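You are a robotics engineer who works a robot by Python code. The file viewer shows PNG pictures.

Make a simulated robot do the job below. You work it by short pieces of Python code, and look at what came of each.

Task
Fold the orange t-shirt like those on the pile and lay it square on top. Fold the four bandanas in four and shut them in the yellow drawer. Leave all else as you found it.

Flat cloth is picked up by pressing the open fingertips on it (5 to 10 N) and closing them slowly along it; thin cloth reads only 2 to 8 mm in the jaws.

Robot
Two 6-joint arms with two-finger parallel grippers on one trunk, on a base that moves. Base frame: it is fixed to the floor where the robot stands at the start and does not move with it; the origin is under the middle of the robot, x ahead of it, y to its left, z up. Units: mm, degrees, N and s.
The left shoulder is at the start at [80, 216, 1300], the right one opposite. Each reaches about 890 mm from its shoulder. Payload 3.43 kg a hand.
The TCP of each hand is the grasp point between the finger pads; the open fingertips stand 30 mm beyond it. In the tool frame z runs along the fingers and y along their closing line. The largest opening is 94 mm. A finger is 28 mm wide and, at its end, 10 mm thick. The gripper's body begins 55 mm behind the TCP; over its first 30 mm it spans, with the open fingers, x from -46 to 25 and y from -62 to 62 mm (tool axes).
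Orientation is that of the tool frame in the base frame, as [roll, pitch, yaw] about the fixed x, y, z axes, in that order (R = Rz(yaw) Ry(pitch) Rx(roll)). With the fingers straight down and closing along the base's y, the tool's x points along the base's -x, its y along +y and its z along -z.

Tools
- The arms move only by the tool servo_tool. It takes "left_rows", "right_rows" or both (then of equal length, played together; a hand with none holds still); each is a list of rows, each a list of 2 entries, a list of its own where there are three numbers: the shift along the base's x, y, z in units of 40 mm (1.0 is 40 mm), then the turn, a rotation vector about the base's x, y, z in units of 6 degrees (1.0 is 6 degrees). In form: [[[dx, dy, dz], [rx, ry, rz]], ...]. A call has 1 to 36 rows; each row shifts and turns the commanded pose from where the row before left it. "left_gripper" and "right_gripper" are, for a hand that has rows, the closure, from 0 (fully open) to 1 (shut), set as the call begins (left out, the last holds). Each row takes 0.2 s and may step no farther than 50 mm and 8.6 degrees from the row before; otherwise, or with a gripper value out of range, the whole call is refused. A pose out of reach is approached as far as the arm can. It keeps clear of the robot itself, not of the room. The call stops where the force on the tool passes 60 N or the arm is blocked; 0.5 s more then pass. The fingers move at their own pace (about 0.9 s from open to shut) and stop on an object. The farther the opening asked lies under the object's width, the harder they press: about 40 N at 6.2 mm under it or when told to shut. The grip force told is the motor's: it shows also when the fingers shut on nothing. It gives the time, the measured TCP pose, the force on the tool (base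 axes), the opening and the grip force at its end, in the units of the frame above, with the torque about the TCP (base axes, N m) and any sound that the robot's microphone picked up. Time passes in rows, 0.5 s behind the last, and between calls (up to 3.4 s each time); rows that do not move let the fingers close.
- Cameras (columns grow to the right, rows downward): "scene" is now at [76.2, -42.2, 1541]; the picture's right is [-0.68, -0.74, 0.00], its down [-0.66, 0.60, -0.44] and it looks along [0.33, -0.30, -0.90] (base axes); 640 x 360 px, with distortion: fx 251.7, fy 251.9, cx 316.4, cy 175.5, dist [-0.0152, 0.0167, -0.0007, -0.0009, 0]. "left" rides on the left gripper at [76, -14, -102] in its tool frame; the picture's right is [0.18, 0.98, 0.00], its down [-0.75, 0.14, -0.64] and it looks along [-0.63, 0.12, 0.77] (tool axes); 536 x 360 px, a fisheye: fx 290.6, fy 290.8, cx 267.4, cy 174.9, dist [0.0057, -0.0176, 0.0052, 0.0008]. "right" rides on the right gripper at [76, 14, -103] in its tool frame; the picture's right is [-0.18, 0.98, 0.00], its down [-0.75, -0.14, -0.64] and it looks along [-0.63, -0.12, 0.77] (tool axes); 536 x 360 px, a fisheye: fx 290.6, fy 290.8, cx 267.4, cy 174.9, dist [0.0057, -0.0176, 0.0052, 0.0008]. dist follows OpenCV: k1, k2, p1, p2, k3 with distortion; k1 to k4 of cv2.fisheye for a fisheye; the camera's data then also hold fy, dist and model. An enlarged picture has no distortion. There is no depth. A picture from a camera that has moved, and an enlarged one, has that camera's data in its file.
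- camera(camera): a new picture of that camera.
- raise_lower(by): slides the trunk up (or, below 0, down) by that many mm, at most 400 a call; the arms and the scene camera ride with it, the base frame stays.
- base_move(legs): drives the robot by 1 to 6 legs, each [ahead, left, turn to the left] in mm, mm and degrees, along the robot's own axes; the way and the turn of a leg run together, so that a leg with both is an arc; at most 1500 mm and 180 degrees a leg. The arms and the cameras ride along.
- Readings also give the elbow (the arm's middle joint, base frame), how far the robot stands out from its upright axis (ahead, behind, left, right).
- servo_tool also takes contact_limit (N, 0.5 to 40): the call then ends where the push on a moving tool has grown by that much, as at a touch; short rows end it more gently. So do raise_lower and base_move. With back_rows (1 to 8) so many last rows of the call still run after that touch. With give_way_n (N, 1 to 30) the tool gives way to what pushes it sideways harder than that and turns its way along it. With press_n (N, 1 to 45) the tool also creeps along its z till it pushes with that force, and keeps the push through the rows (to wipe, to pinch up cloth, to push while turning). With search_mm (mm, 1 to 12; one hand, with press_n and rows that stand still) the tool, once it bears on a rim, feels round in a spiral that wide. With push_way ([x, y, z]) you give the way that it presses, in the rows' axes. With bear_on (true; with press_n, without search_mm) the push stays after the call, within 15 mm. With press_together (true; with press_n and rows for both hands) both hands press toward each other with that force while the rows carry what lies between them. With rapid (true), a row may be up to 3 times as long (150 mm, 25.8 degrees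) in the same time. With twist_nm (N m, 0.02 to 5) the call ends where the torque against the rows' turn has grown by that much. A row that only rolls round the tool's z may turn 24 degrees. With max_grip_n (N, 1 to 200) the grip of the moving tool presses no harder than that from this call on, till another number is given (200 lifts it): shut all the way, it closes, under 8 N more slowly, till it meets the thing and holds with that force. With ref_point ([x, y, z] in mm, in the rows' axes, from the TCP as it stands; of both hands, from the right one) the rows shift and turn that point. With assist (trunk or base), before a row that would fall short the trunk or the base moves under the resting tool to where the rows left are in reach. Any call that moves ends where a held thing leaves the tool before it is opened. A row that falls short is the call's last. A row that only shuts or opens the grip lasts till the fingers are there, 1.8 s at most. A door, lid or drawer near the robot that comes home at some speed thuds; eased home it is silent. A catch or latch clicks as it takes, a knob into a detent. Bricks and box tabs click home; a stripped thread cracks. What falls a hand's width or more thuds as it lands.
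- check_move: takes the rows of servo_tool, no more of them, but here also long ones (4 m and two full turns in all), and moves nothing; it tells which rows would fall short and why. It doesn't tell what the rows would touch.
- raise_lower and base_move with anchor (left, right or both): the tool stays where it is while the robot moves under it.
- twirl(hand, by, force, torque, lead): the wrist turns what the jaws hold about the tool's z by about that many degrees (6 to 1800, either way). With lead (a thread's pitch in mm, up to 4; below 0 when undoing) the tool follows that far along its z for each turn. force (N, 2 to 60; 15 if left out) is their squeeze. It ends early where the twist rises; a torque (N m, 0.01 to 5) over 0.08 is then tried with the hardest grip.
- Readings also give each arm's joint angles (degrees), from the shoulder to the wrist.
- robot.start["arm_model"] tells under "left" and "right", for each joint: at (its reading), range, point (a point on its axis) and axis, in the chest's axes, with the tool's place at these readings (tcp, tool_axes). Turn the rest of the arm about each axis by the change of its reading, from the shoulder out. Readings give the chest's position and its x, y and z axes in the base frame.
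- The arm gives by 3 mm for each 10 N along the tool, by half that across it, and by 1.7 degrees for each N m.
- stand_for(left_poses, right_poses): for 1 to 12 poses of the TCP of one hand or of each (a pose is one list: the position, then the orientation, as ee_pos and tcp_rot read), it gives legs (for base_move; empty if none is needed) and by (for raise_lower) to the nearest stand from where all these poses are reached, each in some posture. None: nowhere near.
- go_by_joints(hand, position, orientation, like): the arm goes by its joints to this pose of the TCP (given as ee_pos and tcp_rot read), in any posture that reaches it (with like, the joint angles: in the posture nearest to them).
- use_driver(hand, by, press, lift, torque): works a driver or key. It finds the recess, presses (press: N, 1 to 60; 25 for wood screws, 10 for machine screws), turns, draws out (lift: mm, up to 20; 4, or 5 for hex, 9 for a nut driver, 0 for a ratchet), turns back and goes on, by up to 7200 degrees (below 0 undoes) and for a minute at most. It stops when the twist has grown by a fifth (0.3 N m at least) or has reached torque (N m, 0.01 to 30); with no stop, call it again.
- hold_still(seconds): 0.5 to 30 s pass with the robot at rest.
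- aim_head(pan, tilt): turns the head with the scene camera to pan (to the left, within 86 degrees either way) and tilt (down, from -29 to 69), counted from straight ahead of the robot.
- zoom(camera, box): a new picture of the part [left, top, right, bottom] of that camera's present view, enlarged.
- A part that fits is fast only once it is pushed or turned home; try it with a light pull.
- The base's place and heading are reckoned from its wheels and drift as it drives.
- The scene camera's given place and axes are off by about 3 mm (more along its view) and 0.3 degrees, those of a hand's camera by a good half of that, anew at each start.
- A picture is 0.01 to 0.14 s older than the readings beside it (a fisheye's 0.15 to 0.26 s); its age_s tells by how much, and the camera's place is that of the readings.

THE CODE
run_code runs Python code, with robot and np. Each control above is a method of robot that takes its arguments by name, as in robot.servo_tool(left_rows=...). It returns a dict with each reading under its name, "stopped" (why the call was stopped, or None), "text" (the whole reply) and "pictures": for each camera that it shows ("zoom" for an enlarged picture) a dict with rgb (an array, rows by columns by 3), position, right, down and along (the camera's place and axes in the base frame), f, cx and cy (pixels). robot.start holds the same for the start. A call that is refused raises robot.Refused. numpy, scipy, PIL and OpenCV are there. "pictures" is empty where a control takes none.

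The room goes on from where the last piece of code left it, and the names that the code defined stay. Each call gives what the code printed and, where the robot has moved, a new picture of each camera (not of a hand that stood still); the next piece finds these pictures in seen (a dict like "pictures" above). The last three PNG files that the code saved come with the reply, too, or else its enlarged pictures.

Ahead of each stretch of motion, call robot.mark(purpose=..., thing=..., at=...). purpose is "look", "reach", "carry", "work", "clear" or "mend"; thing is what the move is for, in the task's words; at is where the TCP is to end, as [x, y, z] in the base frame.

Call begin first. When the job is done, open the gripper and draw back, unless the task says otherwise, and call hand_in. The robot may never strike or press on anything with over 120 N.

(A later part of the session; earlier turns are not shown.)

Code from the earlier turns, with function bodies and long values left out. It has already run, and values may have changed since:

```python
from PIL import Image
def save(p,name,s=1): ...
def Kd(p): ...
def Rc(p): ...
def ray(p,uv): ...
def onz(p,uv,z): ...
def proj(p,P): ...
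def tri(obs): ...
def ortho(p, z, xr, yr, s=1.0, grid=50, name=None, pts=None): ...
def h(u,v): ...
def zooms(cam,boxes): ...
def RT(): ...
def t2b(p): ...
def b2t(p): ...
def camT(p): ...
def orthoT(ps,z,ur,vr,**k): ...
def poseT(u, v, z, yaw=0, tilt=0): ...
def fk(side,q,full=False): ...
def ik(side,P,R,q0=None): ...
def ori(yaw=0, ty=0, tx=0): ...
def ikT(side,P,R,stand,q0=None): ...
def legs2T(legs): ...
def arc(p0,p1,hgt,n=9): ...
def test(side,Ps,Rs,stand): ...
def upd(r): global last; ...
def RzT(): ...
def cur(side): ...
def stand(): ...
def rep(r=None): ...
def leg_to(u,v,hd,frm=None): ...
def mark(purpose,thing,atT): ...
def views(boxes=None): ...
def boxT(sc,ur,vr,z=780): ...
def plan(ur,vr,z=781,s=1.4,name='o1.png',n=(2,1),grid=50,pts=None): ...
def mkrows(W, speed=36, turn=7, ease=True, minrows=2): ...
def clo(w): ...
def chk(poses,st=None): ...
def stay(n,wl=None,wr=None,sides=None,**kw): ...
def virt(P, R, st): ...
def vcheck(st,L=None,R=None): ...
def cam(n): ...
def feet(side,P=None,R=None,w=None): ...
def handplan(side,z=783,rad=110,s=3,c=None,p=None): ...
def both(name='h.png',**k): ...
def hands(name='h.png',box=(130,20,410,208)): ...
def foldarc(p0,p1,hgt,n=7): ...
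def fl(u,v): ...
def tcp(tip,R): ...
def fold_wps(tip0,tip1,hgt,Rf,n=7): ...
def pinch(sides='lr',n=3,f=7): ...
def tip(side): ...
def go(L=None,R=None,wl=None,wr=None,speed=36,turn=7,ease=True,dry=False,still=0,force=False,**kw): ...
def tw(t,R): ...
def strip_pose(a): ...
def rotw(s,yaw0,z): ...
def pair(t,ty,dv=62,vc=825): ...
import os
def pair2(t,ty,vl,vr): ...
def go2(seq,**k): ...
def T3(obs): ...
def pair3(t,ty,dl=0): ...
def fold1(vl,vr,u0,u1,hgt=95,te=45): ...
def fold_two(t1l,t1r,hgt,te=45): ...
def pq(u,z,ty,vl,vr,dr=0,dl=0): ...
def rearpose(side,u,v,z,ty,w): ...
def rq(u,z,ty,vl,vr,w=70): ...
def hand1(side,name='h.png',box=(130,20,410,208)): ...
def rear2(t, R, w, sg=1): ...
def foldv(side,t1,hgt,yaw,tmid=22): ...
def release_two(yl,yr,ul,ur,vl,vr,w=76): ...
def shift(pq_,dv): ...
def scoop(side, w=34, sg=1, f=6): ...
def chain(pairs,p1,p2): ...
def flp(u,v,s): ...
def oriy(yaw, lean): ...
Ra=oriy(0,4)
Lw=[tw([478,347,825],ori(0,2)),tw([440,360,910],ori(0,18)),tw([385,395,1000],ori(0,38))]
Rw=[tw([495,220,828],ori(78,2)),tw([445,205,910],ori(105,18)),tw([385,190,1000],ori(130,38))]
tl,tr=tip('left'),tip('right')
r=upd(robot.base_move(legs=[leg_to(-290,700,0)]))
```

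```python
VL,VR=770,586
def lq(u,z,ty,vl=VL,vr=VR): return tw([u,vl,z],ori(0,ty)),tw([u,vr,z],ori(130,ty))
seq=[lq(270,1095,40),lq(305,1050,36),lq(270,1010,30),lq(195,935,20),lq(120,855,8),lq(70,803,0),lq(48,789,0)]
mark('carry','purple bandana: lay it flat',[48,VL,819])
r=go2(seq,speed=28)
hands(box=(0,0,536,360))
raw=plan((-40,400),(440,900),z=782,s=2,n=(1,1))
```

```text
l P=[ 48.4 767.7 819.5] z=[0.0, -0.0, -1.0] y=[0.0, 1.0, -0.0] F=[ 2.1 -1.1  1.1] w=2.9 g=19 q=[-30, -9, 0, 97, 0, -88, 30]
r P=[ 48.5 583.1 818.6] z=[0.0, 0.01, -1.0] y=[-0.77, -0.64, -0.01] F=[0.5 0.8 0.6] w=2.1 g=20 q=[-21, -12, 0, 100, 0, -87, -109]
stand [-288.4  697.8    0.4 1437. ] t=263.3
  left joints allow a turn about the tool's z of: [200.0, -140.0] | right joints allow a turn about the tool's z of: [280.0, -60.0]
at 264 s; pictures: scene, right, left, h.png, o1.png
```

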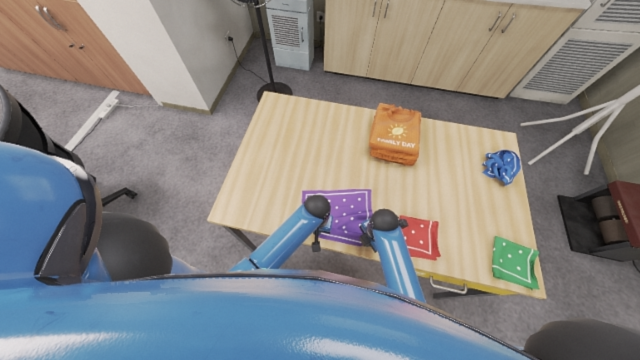

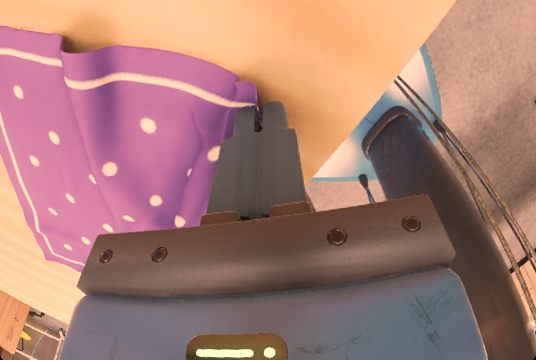

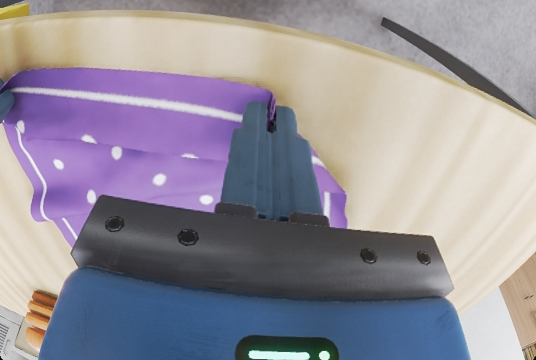

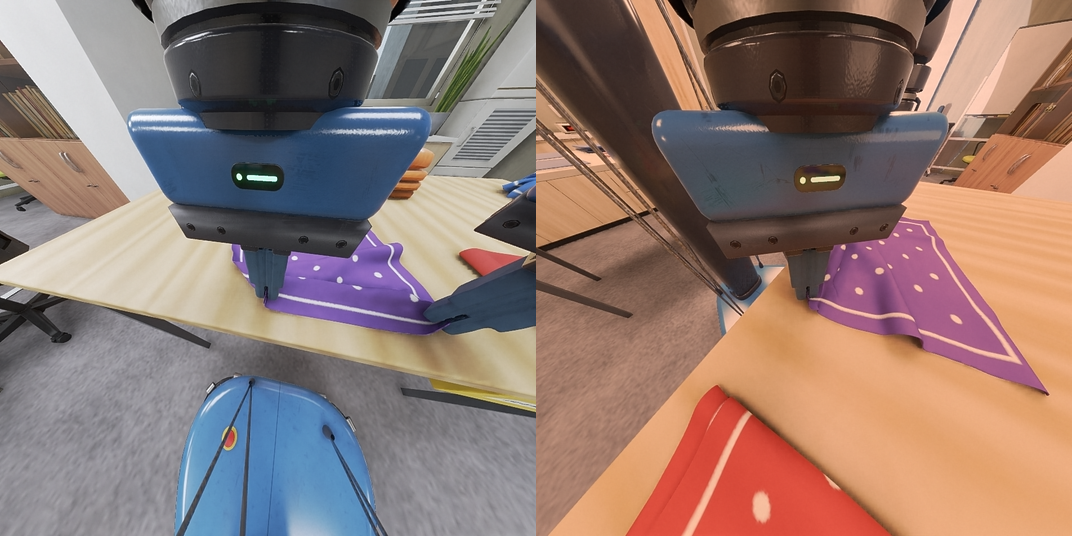

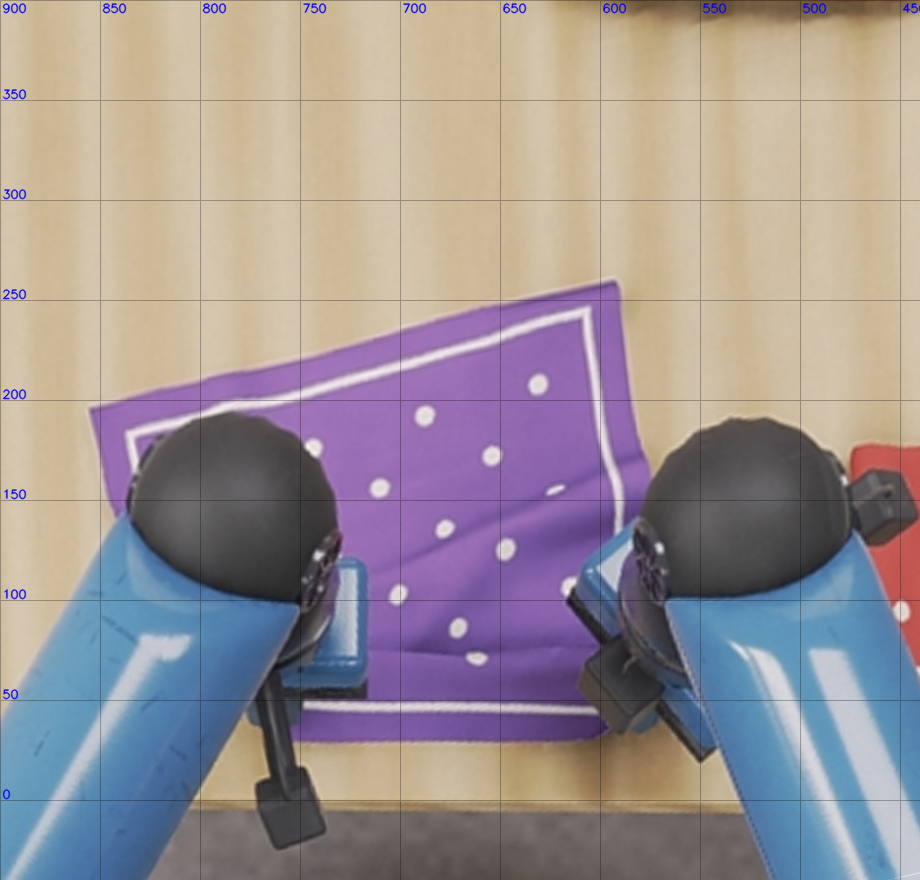

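```python
mark('clear','purple bandana: let go',[60,850,900])
r=stay(3,wl=70,wr=60,max_grip_n=200)
r=go(L=[([50,772,850],ori(0)),([110,880,900],ori(-40))],R=[([48,580,850],ori(128)),([120,510,900],ori(105))],speed=28,turn=8)
raw=plan((-60,340),(460,920),z=782,s=2.2,n=(1,1))
hands(box=(0,0,536,360))
```

```text
l P=[ 49.  767.8 818.8] z=[-0.0, -0.0, -1.0] y=[0.0, 1.0, -0.0] F=[ 0.3  0.9 -2.1] w=70.2 g=0 q=[-30, -9, 0, 97, 0, -88, 29]
r P=[ 48.7 584.  818.2] z=[0.0, 0.01, -1.0] y=[-0.77, -0.64, -0.01] F=[0.3 0.6 0.4] w=60.0 g=0 q=[-21, -12, 0, 100, 0, -87, -108]
stand [-287.5  697.7    0.4 1437. ] t=269.8
  left joints allow a turn about the tool's z of: [200.0, -140.0] | right joints allow a turn about the tool's z of: [280.0, -60.0]
l P=[110.2 880.3 900. ] z=[-0.0, 0.0, -1.0] y=[0.64, 0.77, 0.0] F=[-0.8 -0.6  0.1] w=70.2 g=0 q=[-7, -5, 0, 108, 0, -103, -34]
r P=[119.5 510.4 900. ] z=[-0.01, -0.0, -1.0] y=[-0.97, -0.26, 0.01] F=[ 0.   1.  -0.6] w=60.0 g=0 q=[-4, -4, 0, 107, 0, -103, -100]
stand [-287.3  697.8    0.4 1437. ] t=272.4
  left joints allow a turn about the tool's z of: [130.0, -200.0] | right joints allow a turn about the tool's z of: [270.0, -70.0]
at 272 s; pictures: scene, right, left, o1.png, h.png
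```

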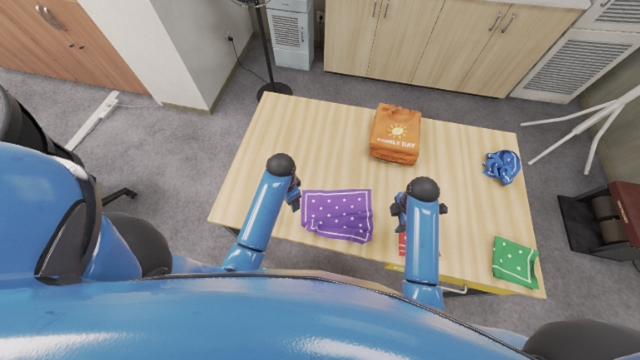

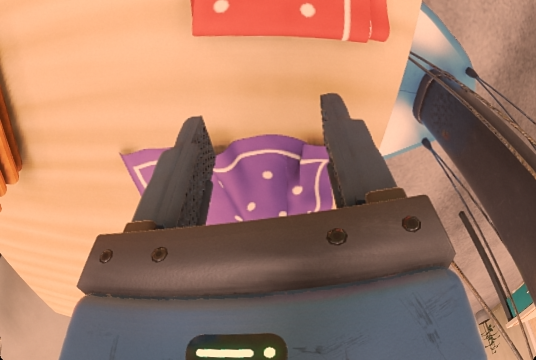

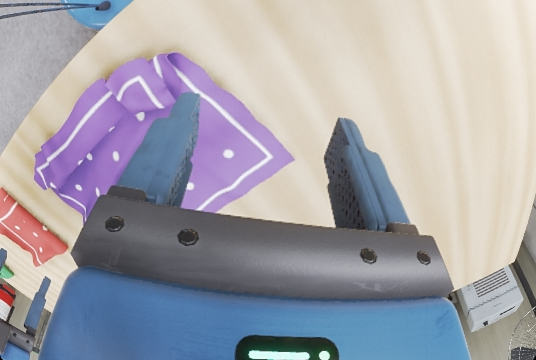

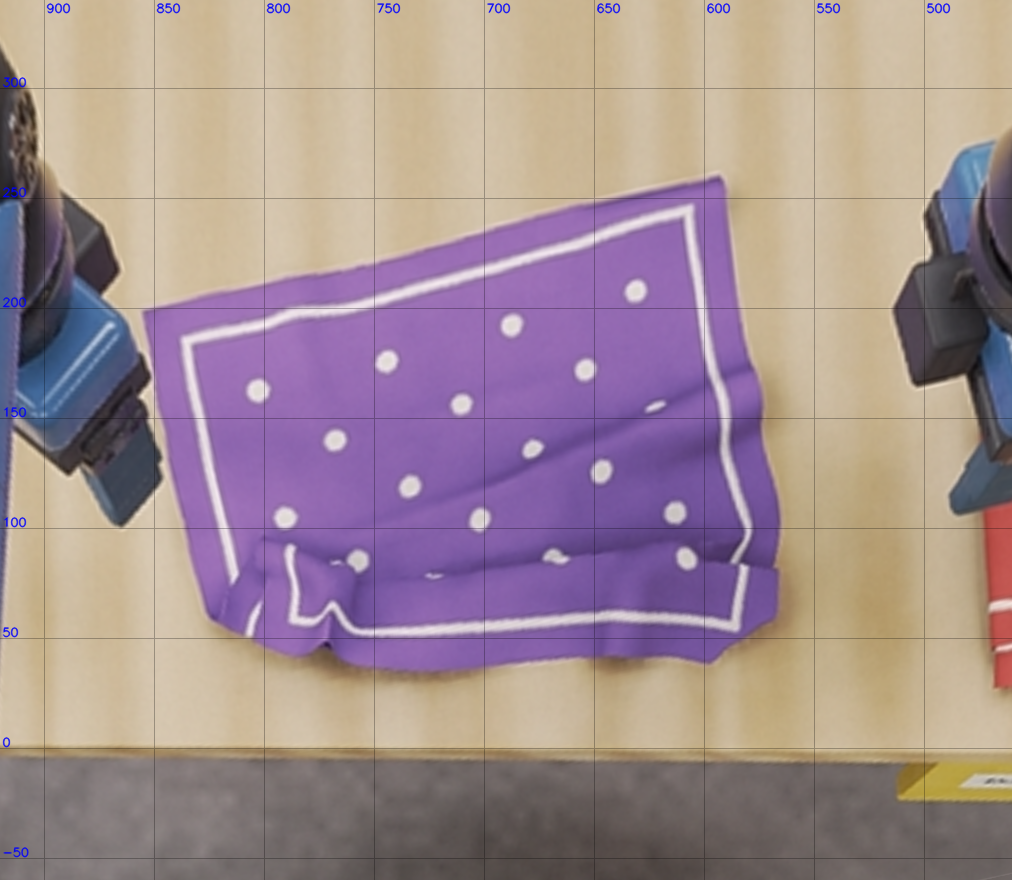

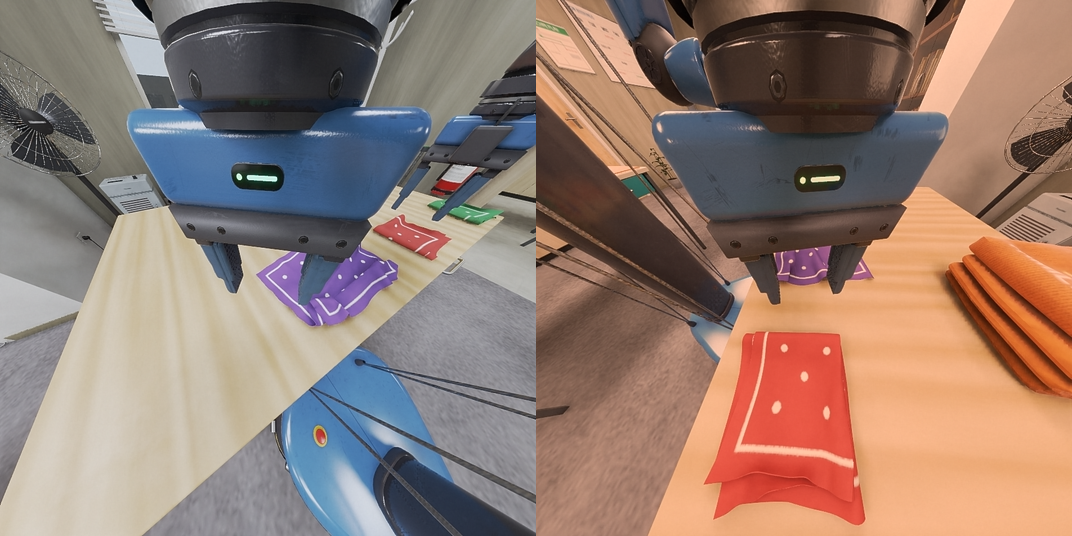

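```python
mark('reach','purple bandana: far corners',[185,836,824])
r=go(L=[([170,845,860],ori(-70)),([184.6,836.2,824],ori(-77))],R=[([215,590,860],ori(103)),([237.5,609.2,824],ori(103))],wl=28,wr=28,speed=28,turn=8)
both(z=781,rad=70,s=4.5); os.remove('/tmp/_t.png')
```

```text
l P=[184.3 835.8 823.6] z=[-0.0, -0.01, -1.0] y=[0.97, 0.22, -0.0] F=[-0.3 -0.1 -1.4] w=27.8 g=0 q=[-11, 8, 0, 79, 0, -87, -66]
r P=[237.9 609.3 824. ] z=[0.0, 0.0, -1.0] y=[-0.97, -0.23, -0.01] F=[0.7 0.6 0. ] w=28.0 g=0 q=[-16, 18, 0, 64, 0, -83, -87]
stand [-287.1  697.8    0.4 1437. ] t=274.5
  left joints allow a turn about the tool's z of: [100.0, -230.0] | right joints allow a turn about the tool's z of: [260.0, -80.0]
at 274 s; pictures: scene, right, left, h.png
```

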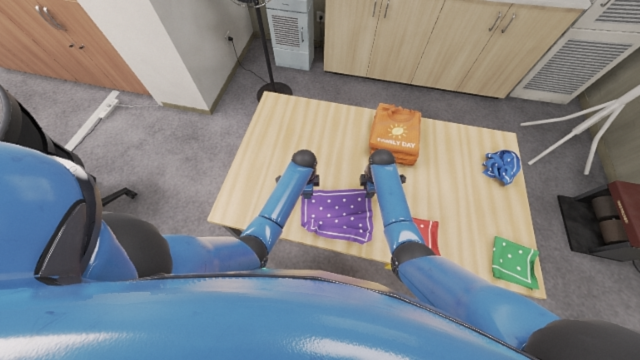

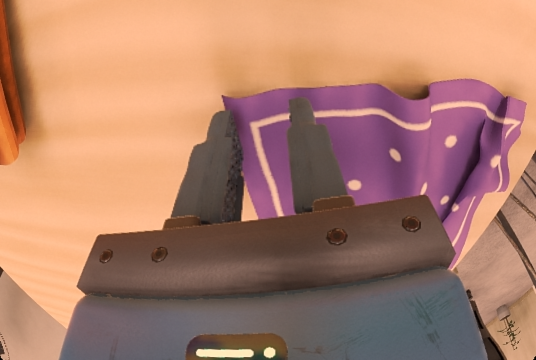

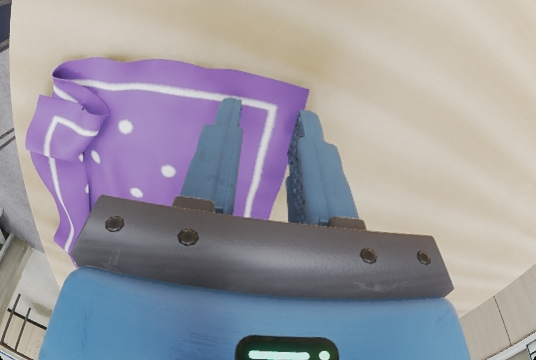

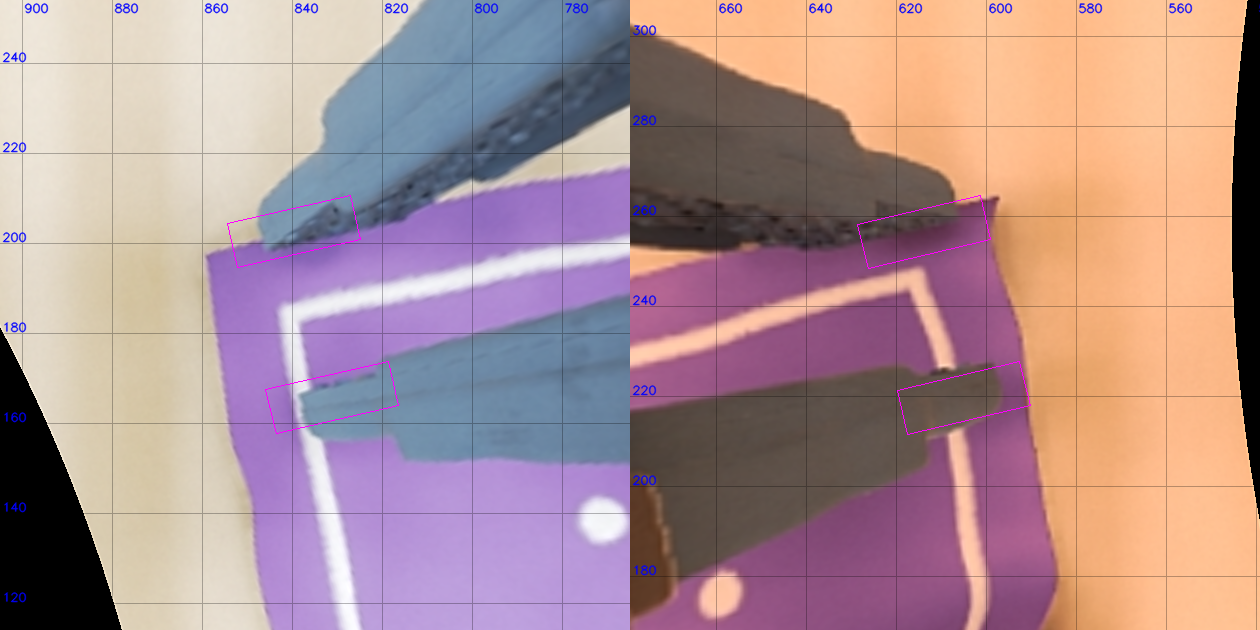

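```python
import inspect
print(cur('left'),cur('right'),stand())
plan((-40,420),(480,960),782,1.6,'o1.png') if False else None
```

```text
(array([184.3, 835.8, 823.6]), Rotation.from_matrix(array([[-0.2,  1. , -0. ],
                            [ 1. ,  0.2, -0. ],
                            [-0. , -0. , -1. ]]))) (array([237.9, 609.3, 824. ]), Rotation.from_matrix(array([[ 0.2, -1. ,  0. ],
                            [-1. , -0.2,  0. ],
                            [-0. , -0. , -1. ]]))) (np.float64(-287.091611611834), np.float64(697.8435688190584), np.float64(0.3926601786760937), np.float64(1437.0))
at 274 s; pictures: none, as the robot has not moved
```

```python
import os
plan((-40,420),(480,960),782,1.6,'o1.png')
both(z=782,rad=90,s=3)
os.remove('/tmp/_t.png')
```

```text
at 274 s; pictures: o1.png, h.png
```

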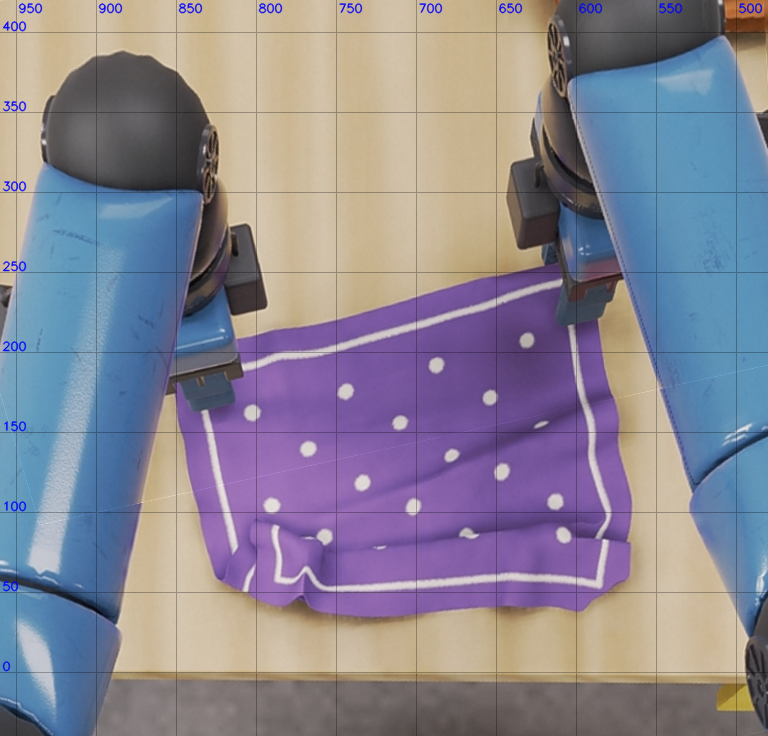

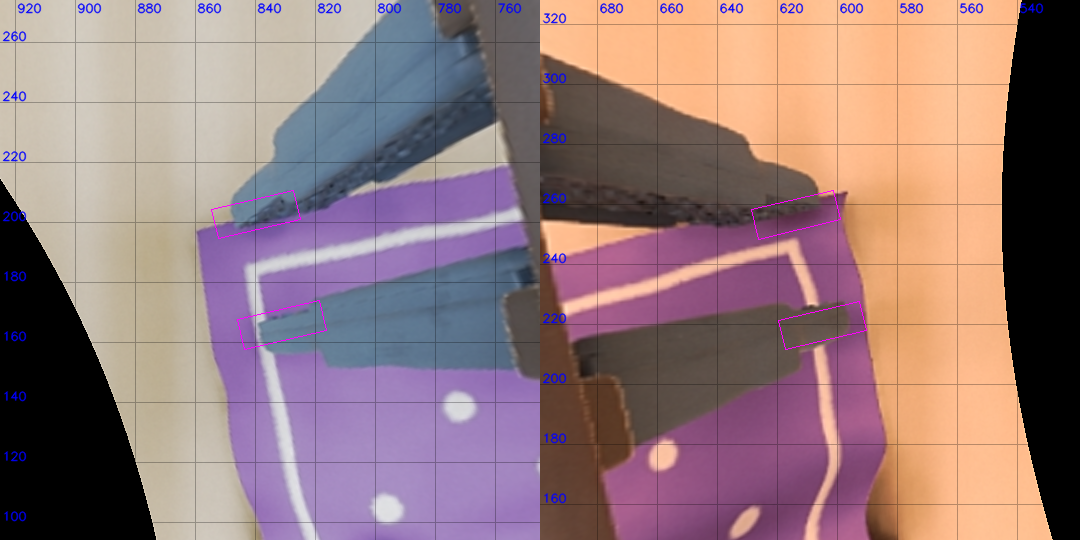

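```python
mark('reach','purple bandana',[183.3,837.5,811])
go(L=[[183.0,837.5,812.5]],R=[[237.0,611.3,813.2]],speed=8)
pinch()
print(cur('left')[0],cur('right')[0])
hands()
```

```text
l P=[183.1 838.  812.2] z=[0.0, -0.01, -1.0] y=[0.97, 0.22, -0.0] F=[-0.5 -0.3 -1.2] w=27.8 g=0 q=[-11, 8, 0, 77, 0, -85, -66]
r P=[236.9 611.3 813.1] z=[0.0, 0.0, -1.0] y=[-0.97, -0.23, -0.01] F=[-0.1  0.7 -0.1] w=28.0 g=0 q=[-16, 19, 0, 62, 0, -80, -87]
stand [-287.2  697.9    0.4 1437. ] t=275.5
  left joints allow a turn about the tool's z of: [100.0, -230.0] | right joints allow a turn about the tool's z of: [260.0, -80.0]
l P=[183.1 837.8 810.6] z=[-0.0, -0.01, -1.0] y=[0.97, 0.22, -0.0] F=[0.9 1.4 8.2] w=27.8 g=0 q=[-11, 8, 0, 76, 0, -84, -66]
r P=[237.1 611.3 811.4] z=[0.01, 0.0, -1.0] y=[-0.97, -0.23, -0.01] F=[-0.9  0.3  6.6] w=28.2 g=1 q=[-16, 19, 0, 61, 0, -80, -87]
stand [-289.2  697.6    0.4 1437.1] t=276.4
  left joints allow a turn about the tool's z of: [100.0, -230.0] | right joints allow a turn about the tool's z of: [260.0, -80.0]
l P=[182.5 837.7 810.5] z=[0.0, -0.0, -1.0] y=[0.97, 0.23, 0.0] F=[-0.5  0.2  7.1] w=2.2 g=9 q=[-11, 8, 0, 76, 0, -84, -66]
r P=[237.3 611.6 811.4] z=[0.01, -0.0, -1.0] y=[-0.97, -0.23, -0.01] F=[ 0.3 -0.7  5.7] w=2.1 g=16 q=[-16, 19, 0, 61, 0, -80, -87]
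stand [-288.9  697.7    0.4 1437. ] t=279.8
  left joints allow a turn about the tool's z of: [100.0, -230.0] | right joints allow a turn about the tool's z of: [260.0, -80.0]
[182.5 837.7 810.5] [237.3 611.6 811.4]
at 280 s; pictures: scene, right, left, h.png
```

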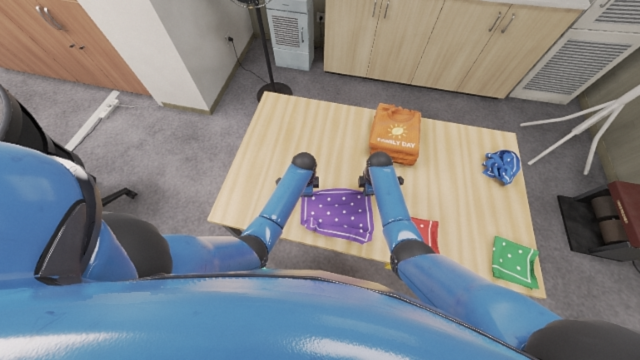

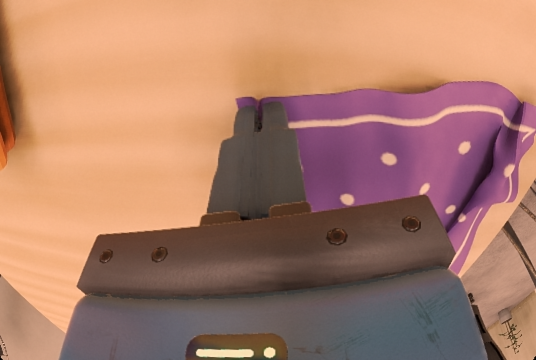

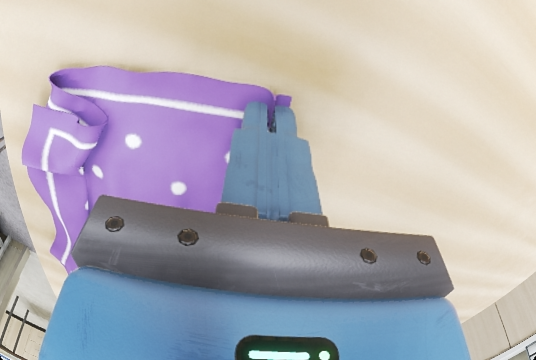

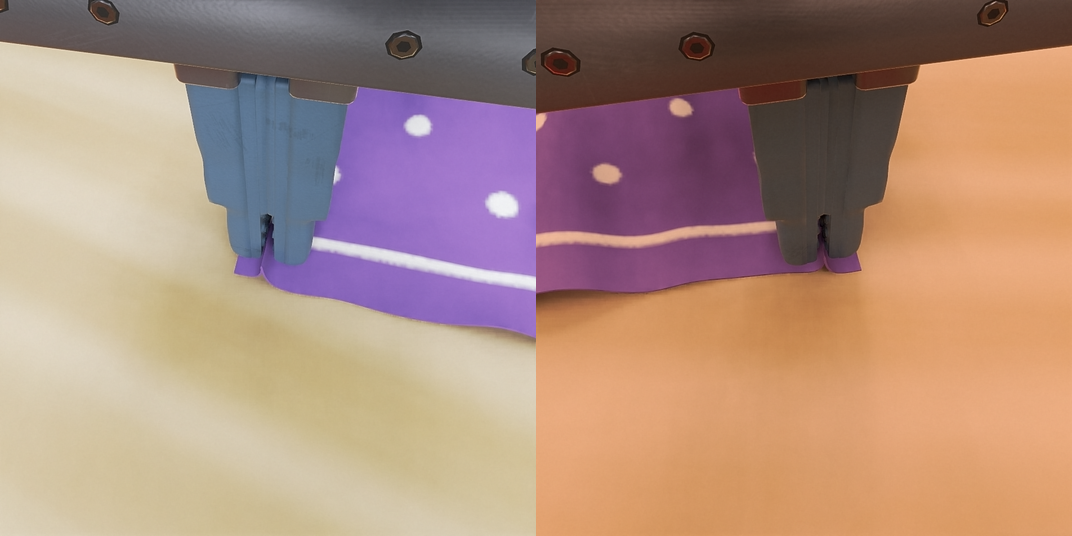

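```python
def pair(u,vc,z,sp,ty,dyaw=0,du=0):
    # tips at u,z ; spacing sp ; edge turned by dyaw about z
    d=np.array([-np.sin(np.radians(dyaw)),np.cos(np.radians(dyaw)),0])*sp/2
    c=np.array([u,vc,z],float)
    return tw(c+d,ori(-90+dyaw,ty)),tw(c-d+[0,0,0.6],ori(90+dyaw,ty))
seq=[pair(208,724,815,232.5,3,13),pair(195,720,900,232.5,14,9),pair(172,712,1000,233,27,4),pair(150,705,1085,233,37,0)]
print(seq[0][0][0],seq[0][1][0])
go2(seq,dry=True)
print(vcheck((-400,698,0.4,1437),L=[pair(37,705,1085,233,37)[0],pair(30,705,1040,233,35)[0],pair(130,705,930,233,25)[0],pair(260,705,830,233,10)[0],pair(320,705,795,233,0)[0]],R=[pair(37,705,1085,233,37)[1],pair(30,705,1040,233,35)[1],pair(130,705,930,233,25)[1],pair(260,705,830,233,10)[1],pair(320,705,795,233,0)[1]]))
```

```text
[180.3 837.3 845. ] [232.6 610.7 845.6]
N 11 model {'left': (np.float64(0.0), 11, 12, [-23.0, -8.0, 0.0, 76.0, -14.0, -100.0, -74.0], [-11.0, 8.0, 0.0, 143.0, 0.0, -84.0, -66.0]), 'right': (np.float64(0.0), 11, 12, [-26.0, -7.0, 0.0, 61.0, -16.0, -101.0, -87.0], [-16.0, 19.0, 0.0, 143.0, -0.0, -80.0, -72.0])}
every row is in reach
left hand would fall short: row 5 (row 5: the arm is stretched; short by 60.0 mm and 8.0 degrees; the last pose is in reach with the trunk moved by -200.0 mm; with assist the robot looks for a place from which the rows are in reach)
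right hand would fall short: row 5 (row 5: the arm is stretched; short by 60.0 mm and 8.0 degrees; the last pose is in reach with the trunk moved by -200.0 mm; with assist the robot looks for a place from which the rows are in reach)
at 280 s; pictures: scene
```

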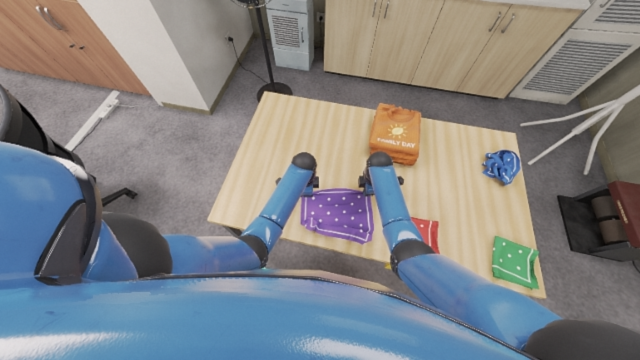

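```python
for u0,ty in[(110,37),(90,42),(70,45),(50,50)]:
    seq=[pair(208,724,815,232.5,3,13),pair(190,724,900,232.5,14,9),pair(150,722,1000,233,27,4),pair(u0+10,720,1080,233,ty,0),pair(u0,720,1040,233,ty,0),pair(u0+60,720,970,233,30,0),pair(u0+160,720,900,233,18,0),pair(u0+240,720,850,233,8,0)]
    print(u0,ty); go2(seq,dry=True)
```

```text
110 37
N 21 model {'left': (np.float64(2.2), 10, 22, [-24.0, -20.0, 0.0, 54.0, -14.0, -100.0, -81.0], [-9.0, 31.0, 0.0, 147.0, 0.0, -77.0, -66.0]), 'right': (np.float64(0.0), 17, 22, [-34.0, -17.0, 0.0, 52.0, -20.0, -102.0, -87.0], [-13.0, 33.0, 0.0, 145.0, -0.0, -76.0, -62.0])}
left hand would fall short: row 10 (row 10: joint 3 at its end (1 is at the shoulder); short by 3.0 mm and 0.0 degrees; another posture of the arm reaches the last pose; with assist the robot looks for a place from which the rows are in reach)
90 42
N 21 model {'left': (np.float64(16.1), 10, 22, [-29.0, -27.0, 0.0, 61.0, -19.0, -96.0, -81.0], [-9.0, 27.0, 0.0, 147.0, 0.0, -80.0, -65.0]), 'right': (np.float64(2.0), 10, 22, [-40.0, -22.0, 0.0, 59.0, -26.0, -98.0, -87.0], [-13.0, 28.0, 0.0, 147.0, -0.0, -80.0, -56.0])}
left hand would fall short: row 10 (row 10: joint 3 at its end (1 is at the shoulder); short by 18.0 mm and 4.0 degrees; another posture of the arm reaches the last pose; with assist the robot looks for a place from which the rows are in reach)
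right hand would fall short: row 10 (row 10: joint 3 at its end (1 is at the shoulder); short by 3.0 mm and 0.0 degrees; another posture of the arm reaches the last pose; with assist the robot looks for a place from which the rows are in reach)
70 45
N 21 model {'left': (np.float64(24.3), 10, 22, [-35.0, -31.0, 0.0, 67.0, -25.0, -96.0, -81.0], [-9.0, 23.0, 0.0, 147.0, 0.0, -77.0, -58.0]), 'right': (np.float64(9.3), 10, 22, [-46.0, -26.0, 0.0, 61.0, -31.0, -97.0, -87.0], [-14.0, 24.0, 0.0, 147.0, -0.0, -80.0, -51.0])}
left hand would fall short: row 10 (row 10: joint 3 at its end (1 is at the shoulder); short by 29.0 mm and 6.0 degrees; another posture of the arm reaches the last pose; with assist the robot looks for a place from which the rows are in reach)
right hand would fall short: row 10 (row 10: joint 3 at its end (1 is at the shoulder); short by 14.0 mm and 2.0 degrees; another posture of the arm reaches the last pose; with assist the robot looks for a place from which the rows are in reach)
50 50
N 22 model {'left': (np.float64(26.9), 11, 23, [-44.0, -40.0, 0.0, 73.0, -35.0, -96.0, -81.0], [-10.0, 19.0, 0.0, 147.0, 0.0, -70.0, -45.0]), 'right': (np.float64(12.0), 11, 23, [-57.0, -33.0, 0.0, 61.0, -41.0, -97.0, -87.0], [-14.0, 21.0, 0.0, 147.0, -0.0, -80.0, -37.0])}
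left hand would fall short: row 10, 11 (row 10: joint 3 at its end (1 is at the shoulder); short by 29.0 mm and 5.0 degrees; another posture of the arm reaches the last pose; with assist the robot looks for a place from which the rows are in reach)
right hand would fall short: row 10, 11 (row 10: joint 3 at its end (1 is at the shoulder); short by 11.0 mm and 2.0 degrees; another posture of the arm reaches the last pose; with assist the robot looks for a place from which the rows are in reach)
at 280 s; pictures: scene
```

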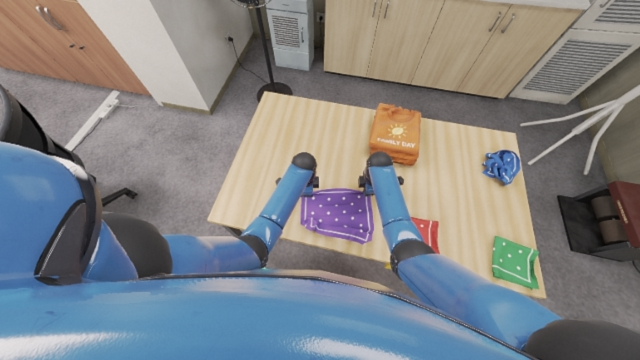

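```python
seq=[pair(208,724,815,232.5,3,13),pair(195,724,900,232.5,14,9),pair(165,724,1000,233,27,4),pair(135,724,1078,233,37,0)]
mark('work','purple bandana',seq[-1][0][0])
go2(seq,speed=30,still=3,wl=0,wr=0,max_grip_n=20)
```

```text
l P=[ 117.3  840.6 1099.6] z=[0.6, 0.0, -0.8] y=[0.8, -0.0, 0.6] F=[ 0.4  0.3 -0.8] w=2.1 g=19 q=[-20, -12, 0, 145, -12, -97, -76]
r P=[ 116.3  606.4 1099. ] z=[0.6, 0.01, -0.8] y=[-0.8, 0.0, -0.6] F=[0.7 2.3 0.2] w=2.1 g=19 q=[-31, -10, 0, 143, -18, -100, -67]
stand [-287.3  697.8    0.4 1437. ] t=282.9
  left joints allow a turn about the tool's z of: [90.0, -240.0] | right joints allow a turn about the tool's z of: [240.0, -100.0]
at 283 s; pictures: scene, right, left
```

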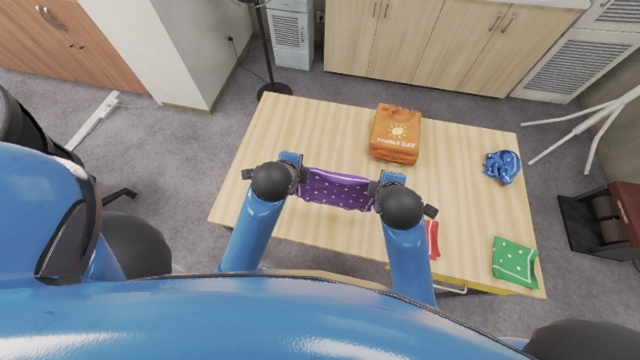

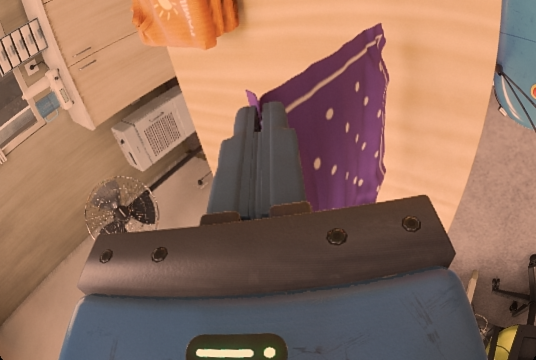

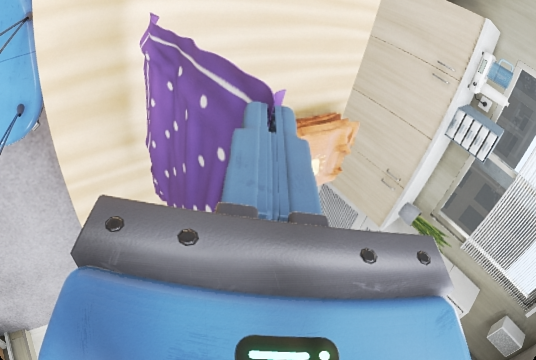

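```python
z=robot.zoom(camera='scene',box=[280,150,400,225])['pictures']['zoom']; Image.fromarray(z['rgb']).save('a.png')
zl=robot.zoom(camera='left',box=[100,0,340,220])['pictures']['zoom']; zr=robot.zoom(camera='right',box=[200,0,440,220])['pictures']['zoom']
Image.fromarray(np.hstack([zl['rgb'],zr['rgb']])).save('b.png')
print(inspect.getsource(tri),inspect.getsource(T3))
```

```text
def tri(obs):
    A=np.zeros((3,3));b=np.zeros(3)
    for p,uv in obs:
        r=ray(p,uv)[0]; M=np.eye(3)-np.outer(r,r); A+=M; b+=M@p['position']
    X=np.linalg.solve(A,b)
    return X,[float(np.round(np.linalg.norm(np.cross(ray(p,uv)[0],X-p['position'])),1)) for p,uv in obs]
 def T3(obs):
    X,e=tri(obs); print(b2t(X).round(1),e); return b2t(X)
at 284 s; pictures: a.png, b.png
```

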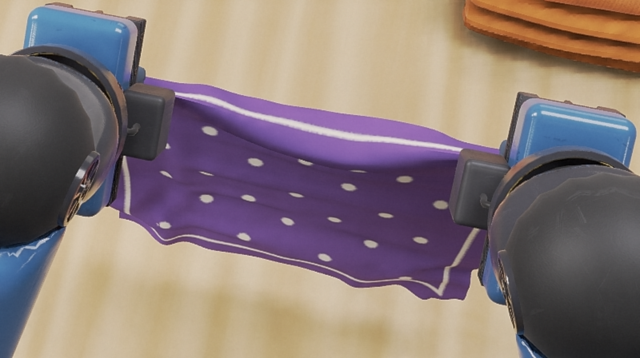

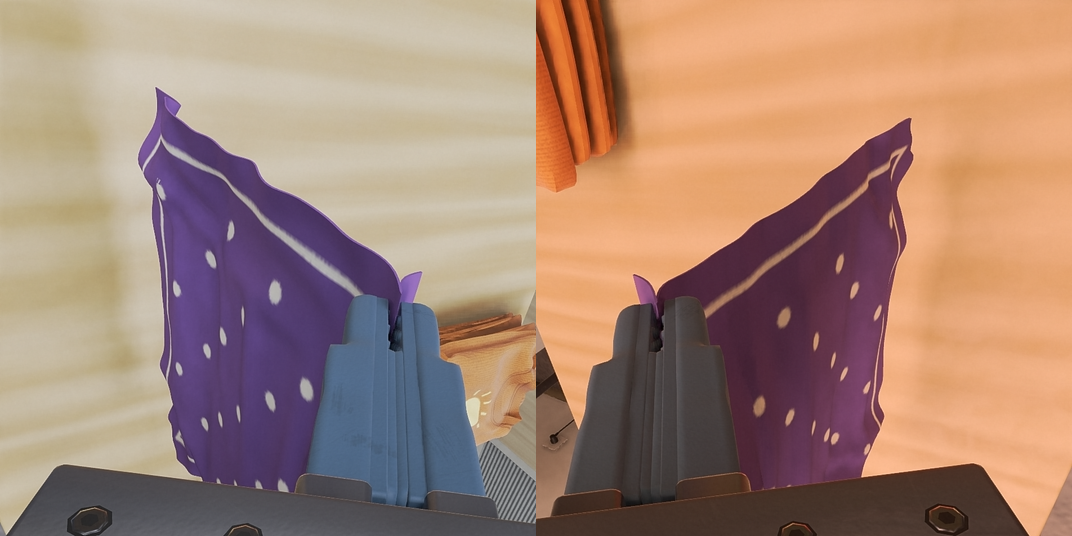

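```python
T3([(zl,(156,88)),(z,(120,217))])
T3([(zr,(910-536,119)),(z,(464,299))])
seq=[pair(112,726,1062,233,38),pair(118,728,1040,233,35),pair(165,730,1000,233,29),pair(260,734,925,233,18),pair(345,736,868,233,10)]
go2(seq,dry=True)
```

```text
[151.4 856.5 829.6] [0.9, 0.9]
[129.6 596.1 869.2] [2.3, 2.3]
N 11 model {'left': (np.float64(0.3), 1, 12, [-22.0, -18.0, 0.0, 64.0, -13.0, -97.0, -83.0], [-7.0, 27.0, 0.0, 147.0, -1.0, -81.0, -73.0]), 'right': (np.float64(0.0), 5, 12, [-35.0, -14.0, 0.0, 60.0, -21.0, -100.0, -75.0], [-15.0, 30.0, 0.0, 144.0, -3.0, -80.0, -63.0])}
every row is in reach
at 284 s; pictures: scene
```

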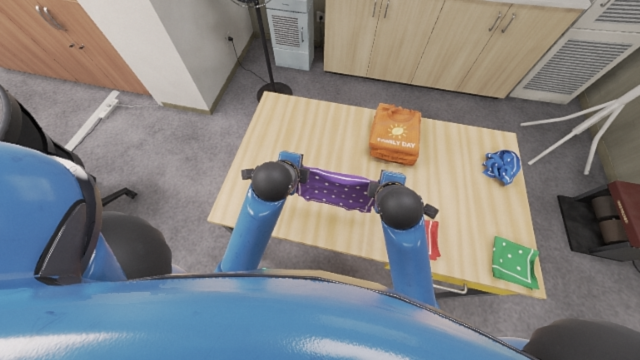

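```python
seq=[pair(108,727,1052,233,38),pair(112,729,1028,233,35),pair(165,732,985,233,28),pair(265,737,908,233,18),pair(358,740,852,233,10)]
mark('work','purple bandana',seq[-1][0][0])
go2(seq,speed=26,still=2)
plan((40,440),(540,940),782,1.8,'o1.png')
```

```text
l P=[353.  856.6 881.4] z=[0.18, 0.0, -0.98] y=[0.98, -0.0, 0.18] F=[ 0.3 -1.3 -0.8] w=2.1 g=19 q=[-7, 30, 0, 56, -1, -76, -84]
r P=[352.6 623.6 881.6] z=[0.17, -0.0, -0.98] y=[-0.98, 0.01, -0.17] F=[ 1.   0.1 -0.6] w=2.1 g=20 q=[-15, 33, 0, 50, -3, -74, -74]
stand [-287.9  697.7    0.4 1437. ] t=287.9
  left joints allow a turn about the tool's z of: [80.0, -250.0] | right joints allow a turn about the tool's z of: [240.0, -90.0]
at 288 s; pictures: scene, right, left, o1.png
```

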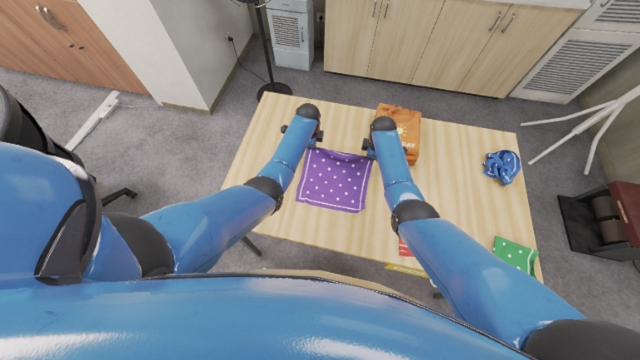

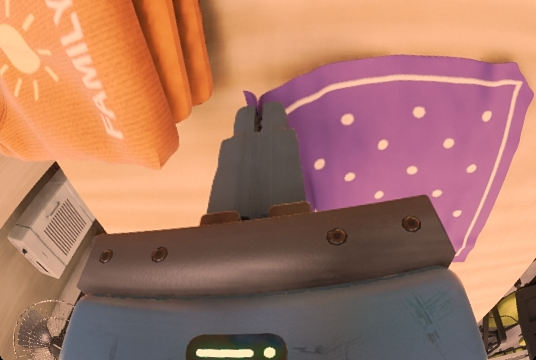

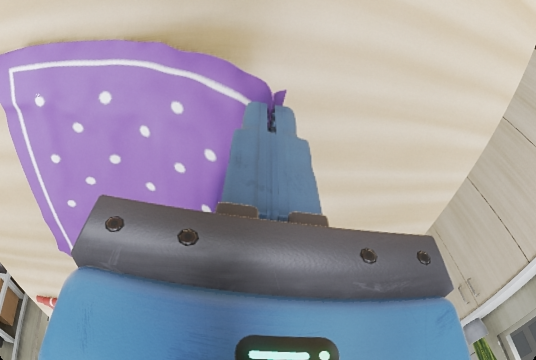

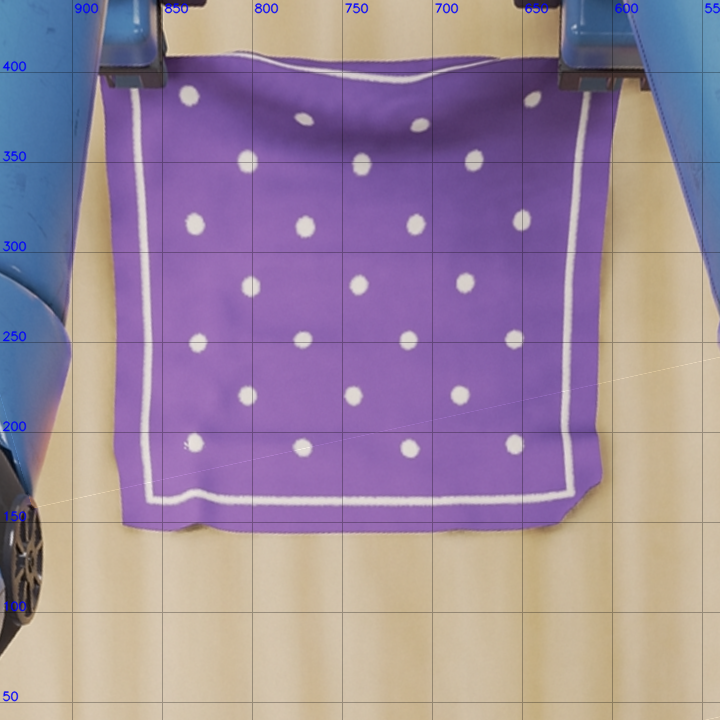

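```python
sc=cam('scene')
z=robot.zoom(camera='scene',box=boxT(sc,(120,230),(570,700),782))['pictures']['zoom']; Image.fromarray(z['rgb']).save('a.png')
zr=robot.zoom(camera='right',box=[440,30,536,130])['pictures']['zoom']; Image.fromarray(zr['rgb']).save('b.png')
orthoT([cam('right')],782,(100,300),(560,760),s=3,grid=20,name='c.png')
```

```text
at 288 s; pictures: a.png, b.png, c.png
```

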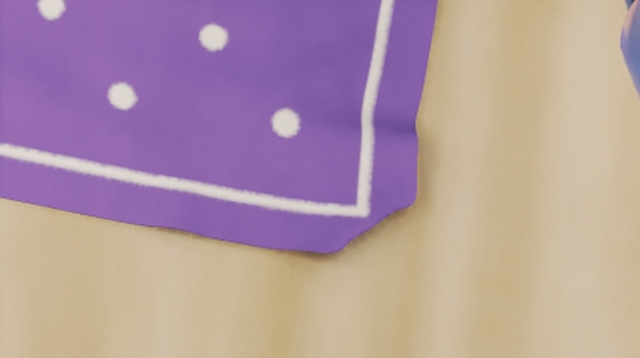

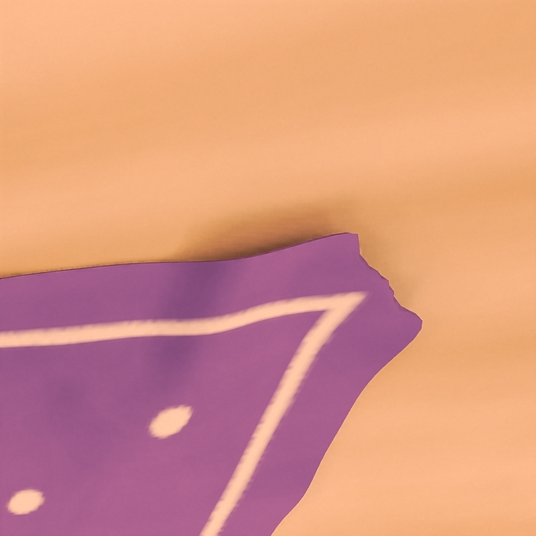

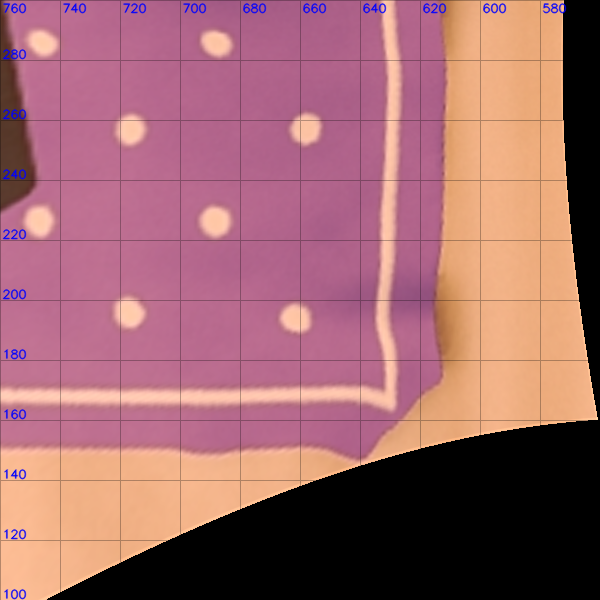

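```python
seq=[pair(352,750,950,233,17),pair(345,760,1060,233,25)]
seq2=[pair(335,760,1028,233,25),pair(285,760,982,233,25),pair(200,760,918,233,24),pair(120,760,872,233,22)]
go2(seq+seq2,dry=True)
mark('mend','purple bandana',seq2[-1][0][0])
go2(seq,speed=30,still=2)
z=robot.zoom(camera='scene',box=[280,100,400,200])['pictures']['zoom']; Image.fromarray(z['rgb']).save('a.png')
zl=robot.zoom(camera='left',box=[100,0,340,220])['pictures']['zoom']; zr=robot.zoom(camera='right',box=[200,0,440,220])['pictures']['zoom']
Image.fromarray(np.hstack([zl['rgb'],zr['rgb']])).save('b.png')
```

```text
N 16 model {'left': (np.float64(0.0), 14, 17, [-9.0, -18.0, 0.0, 55.0, -3.0, -101.0, -86.0], [-5.0, 30.0, 0.0, 116.0, -1.0, -76.0, -81.0]), 'right': (np.float64(0.0), 1, 17, [-34.0, -11.0, 0.0, 50.0, -12.0, -100.0, -74.0], [-15.0, 33.0, 0.0, 110.0, -3.0, -74.0, -56.0])}
every row is in reach
l P=[ 332.7  876.1 1086.9] z=[0.42, 0.0, -0.91] y=[0.91, -0.0, 0.42] F=[ 2.2 -1.   1.2] w=2.1 g=19 q=[-5, 23, 0, 102, -2, -101, -86]
r P=[ 332.6  644.1 1087.6] z=[0.42, 0.0, -0.91] y=[-0.91, -0.0, -0.42] F=[0.2 0.5 0.1] w=2.1 g=20 q=[-19, 26, 0, 97, -8, -100, -74]
stand [-287.   697.7    0.4 1437. ] t=290.2
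  left joints allow a turn about the tool's z of: [80.0, -250.0] | right joints allow a turn about the tool's z of: [240.0, -90.0]
at 291 s; pictures: scene, right, left, a.png, b.png
```

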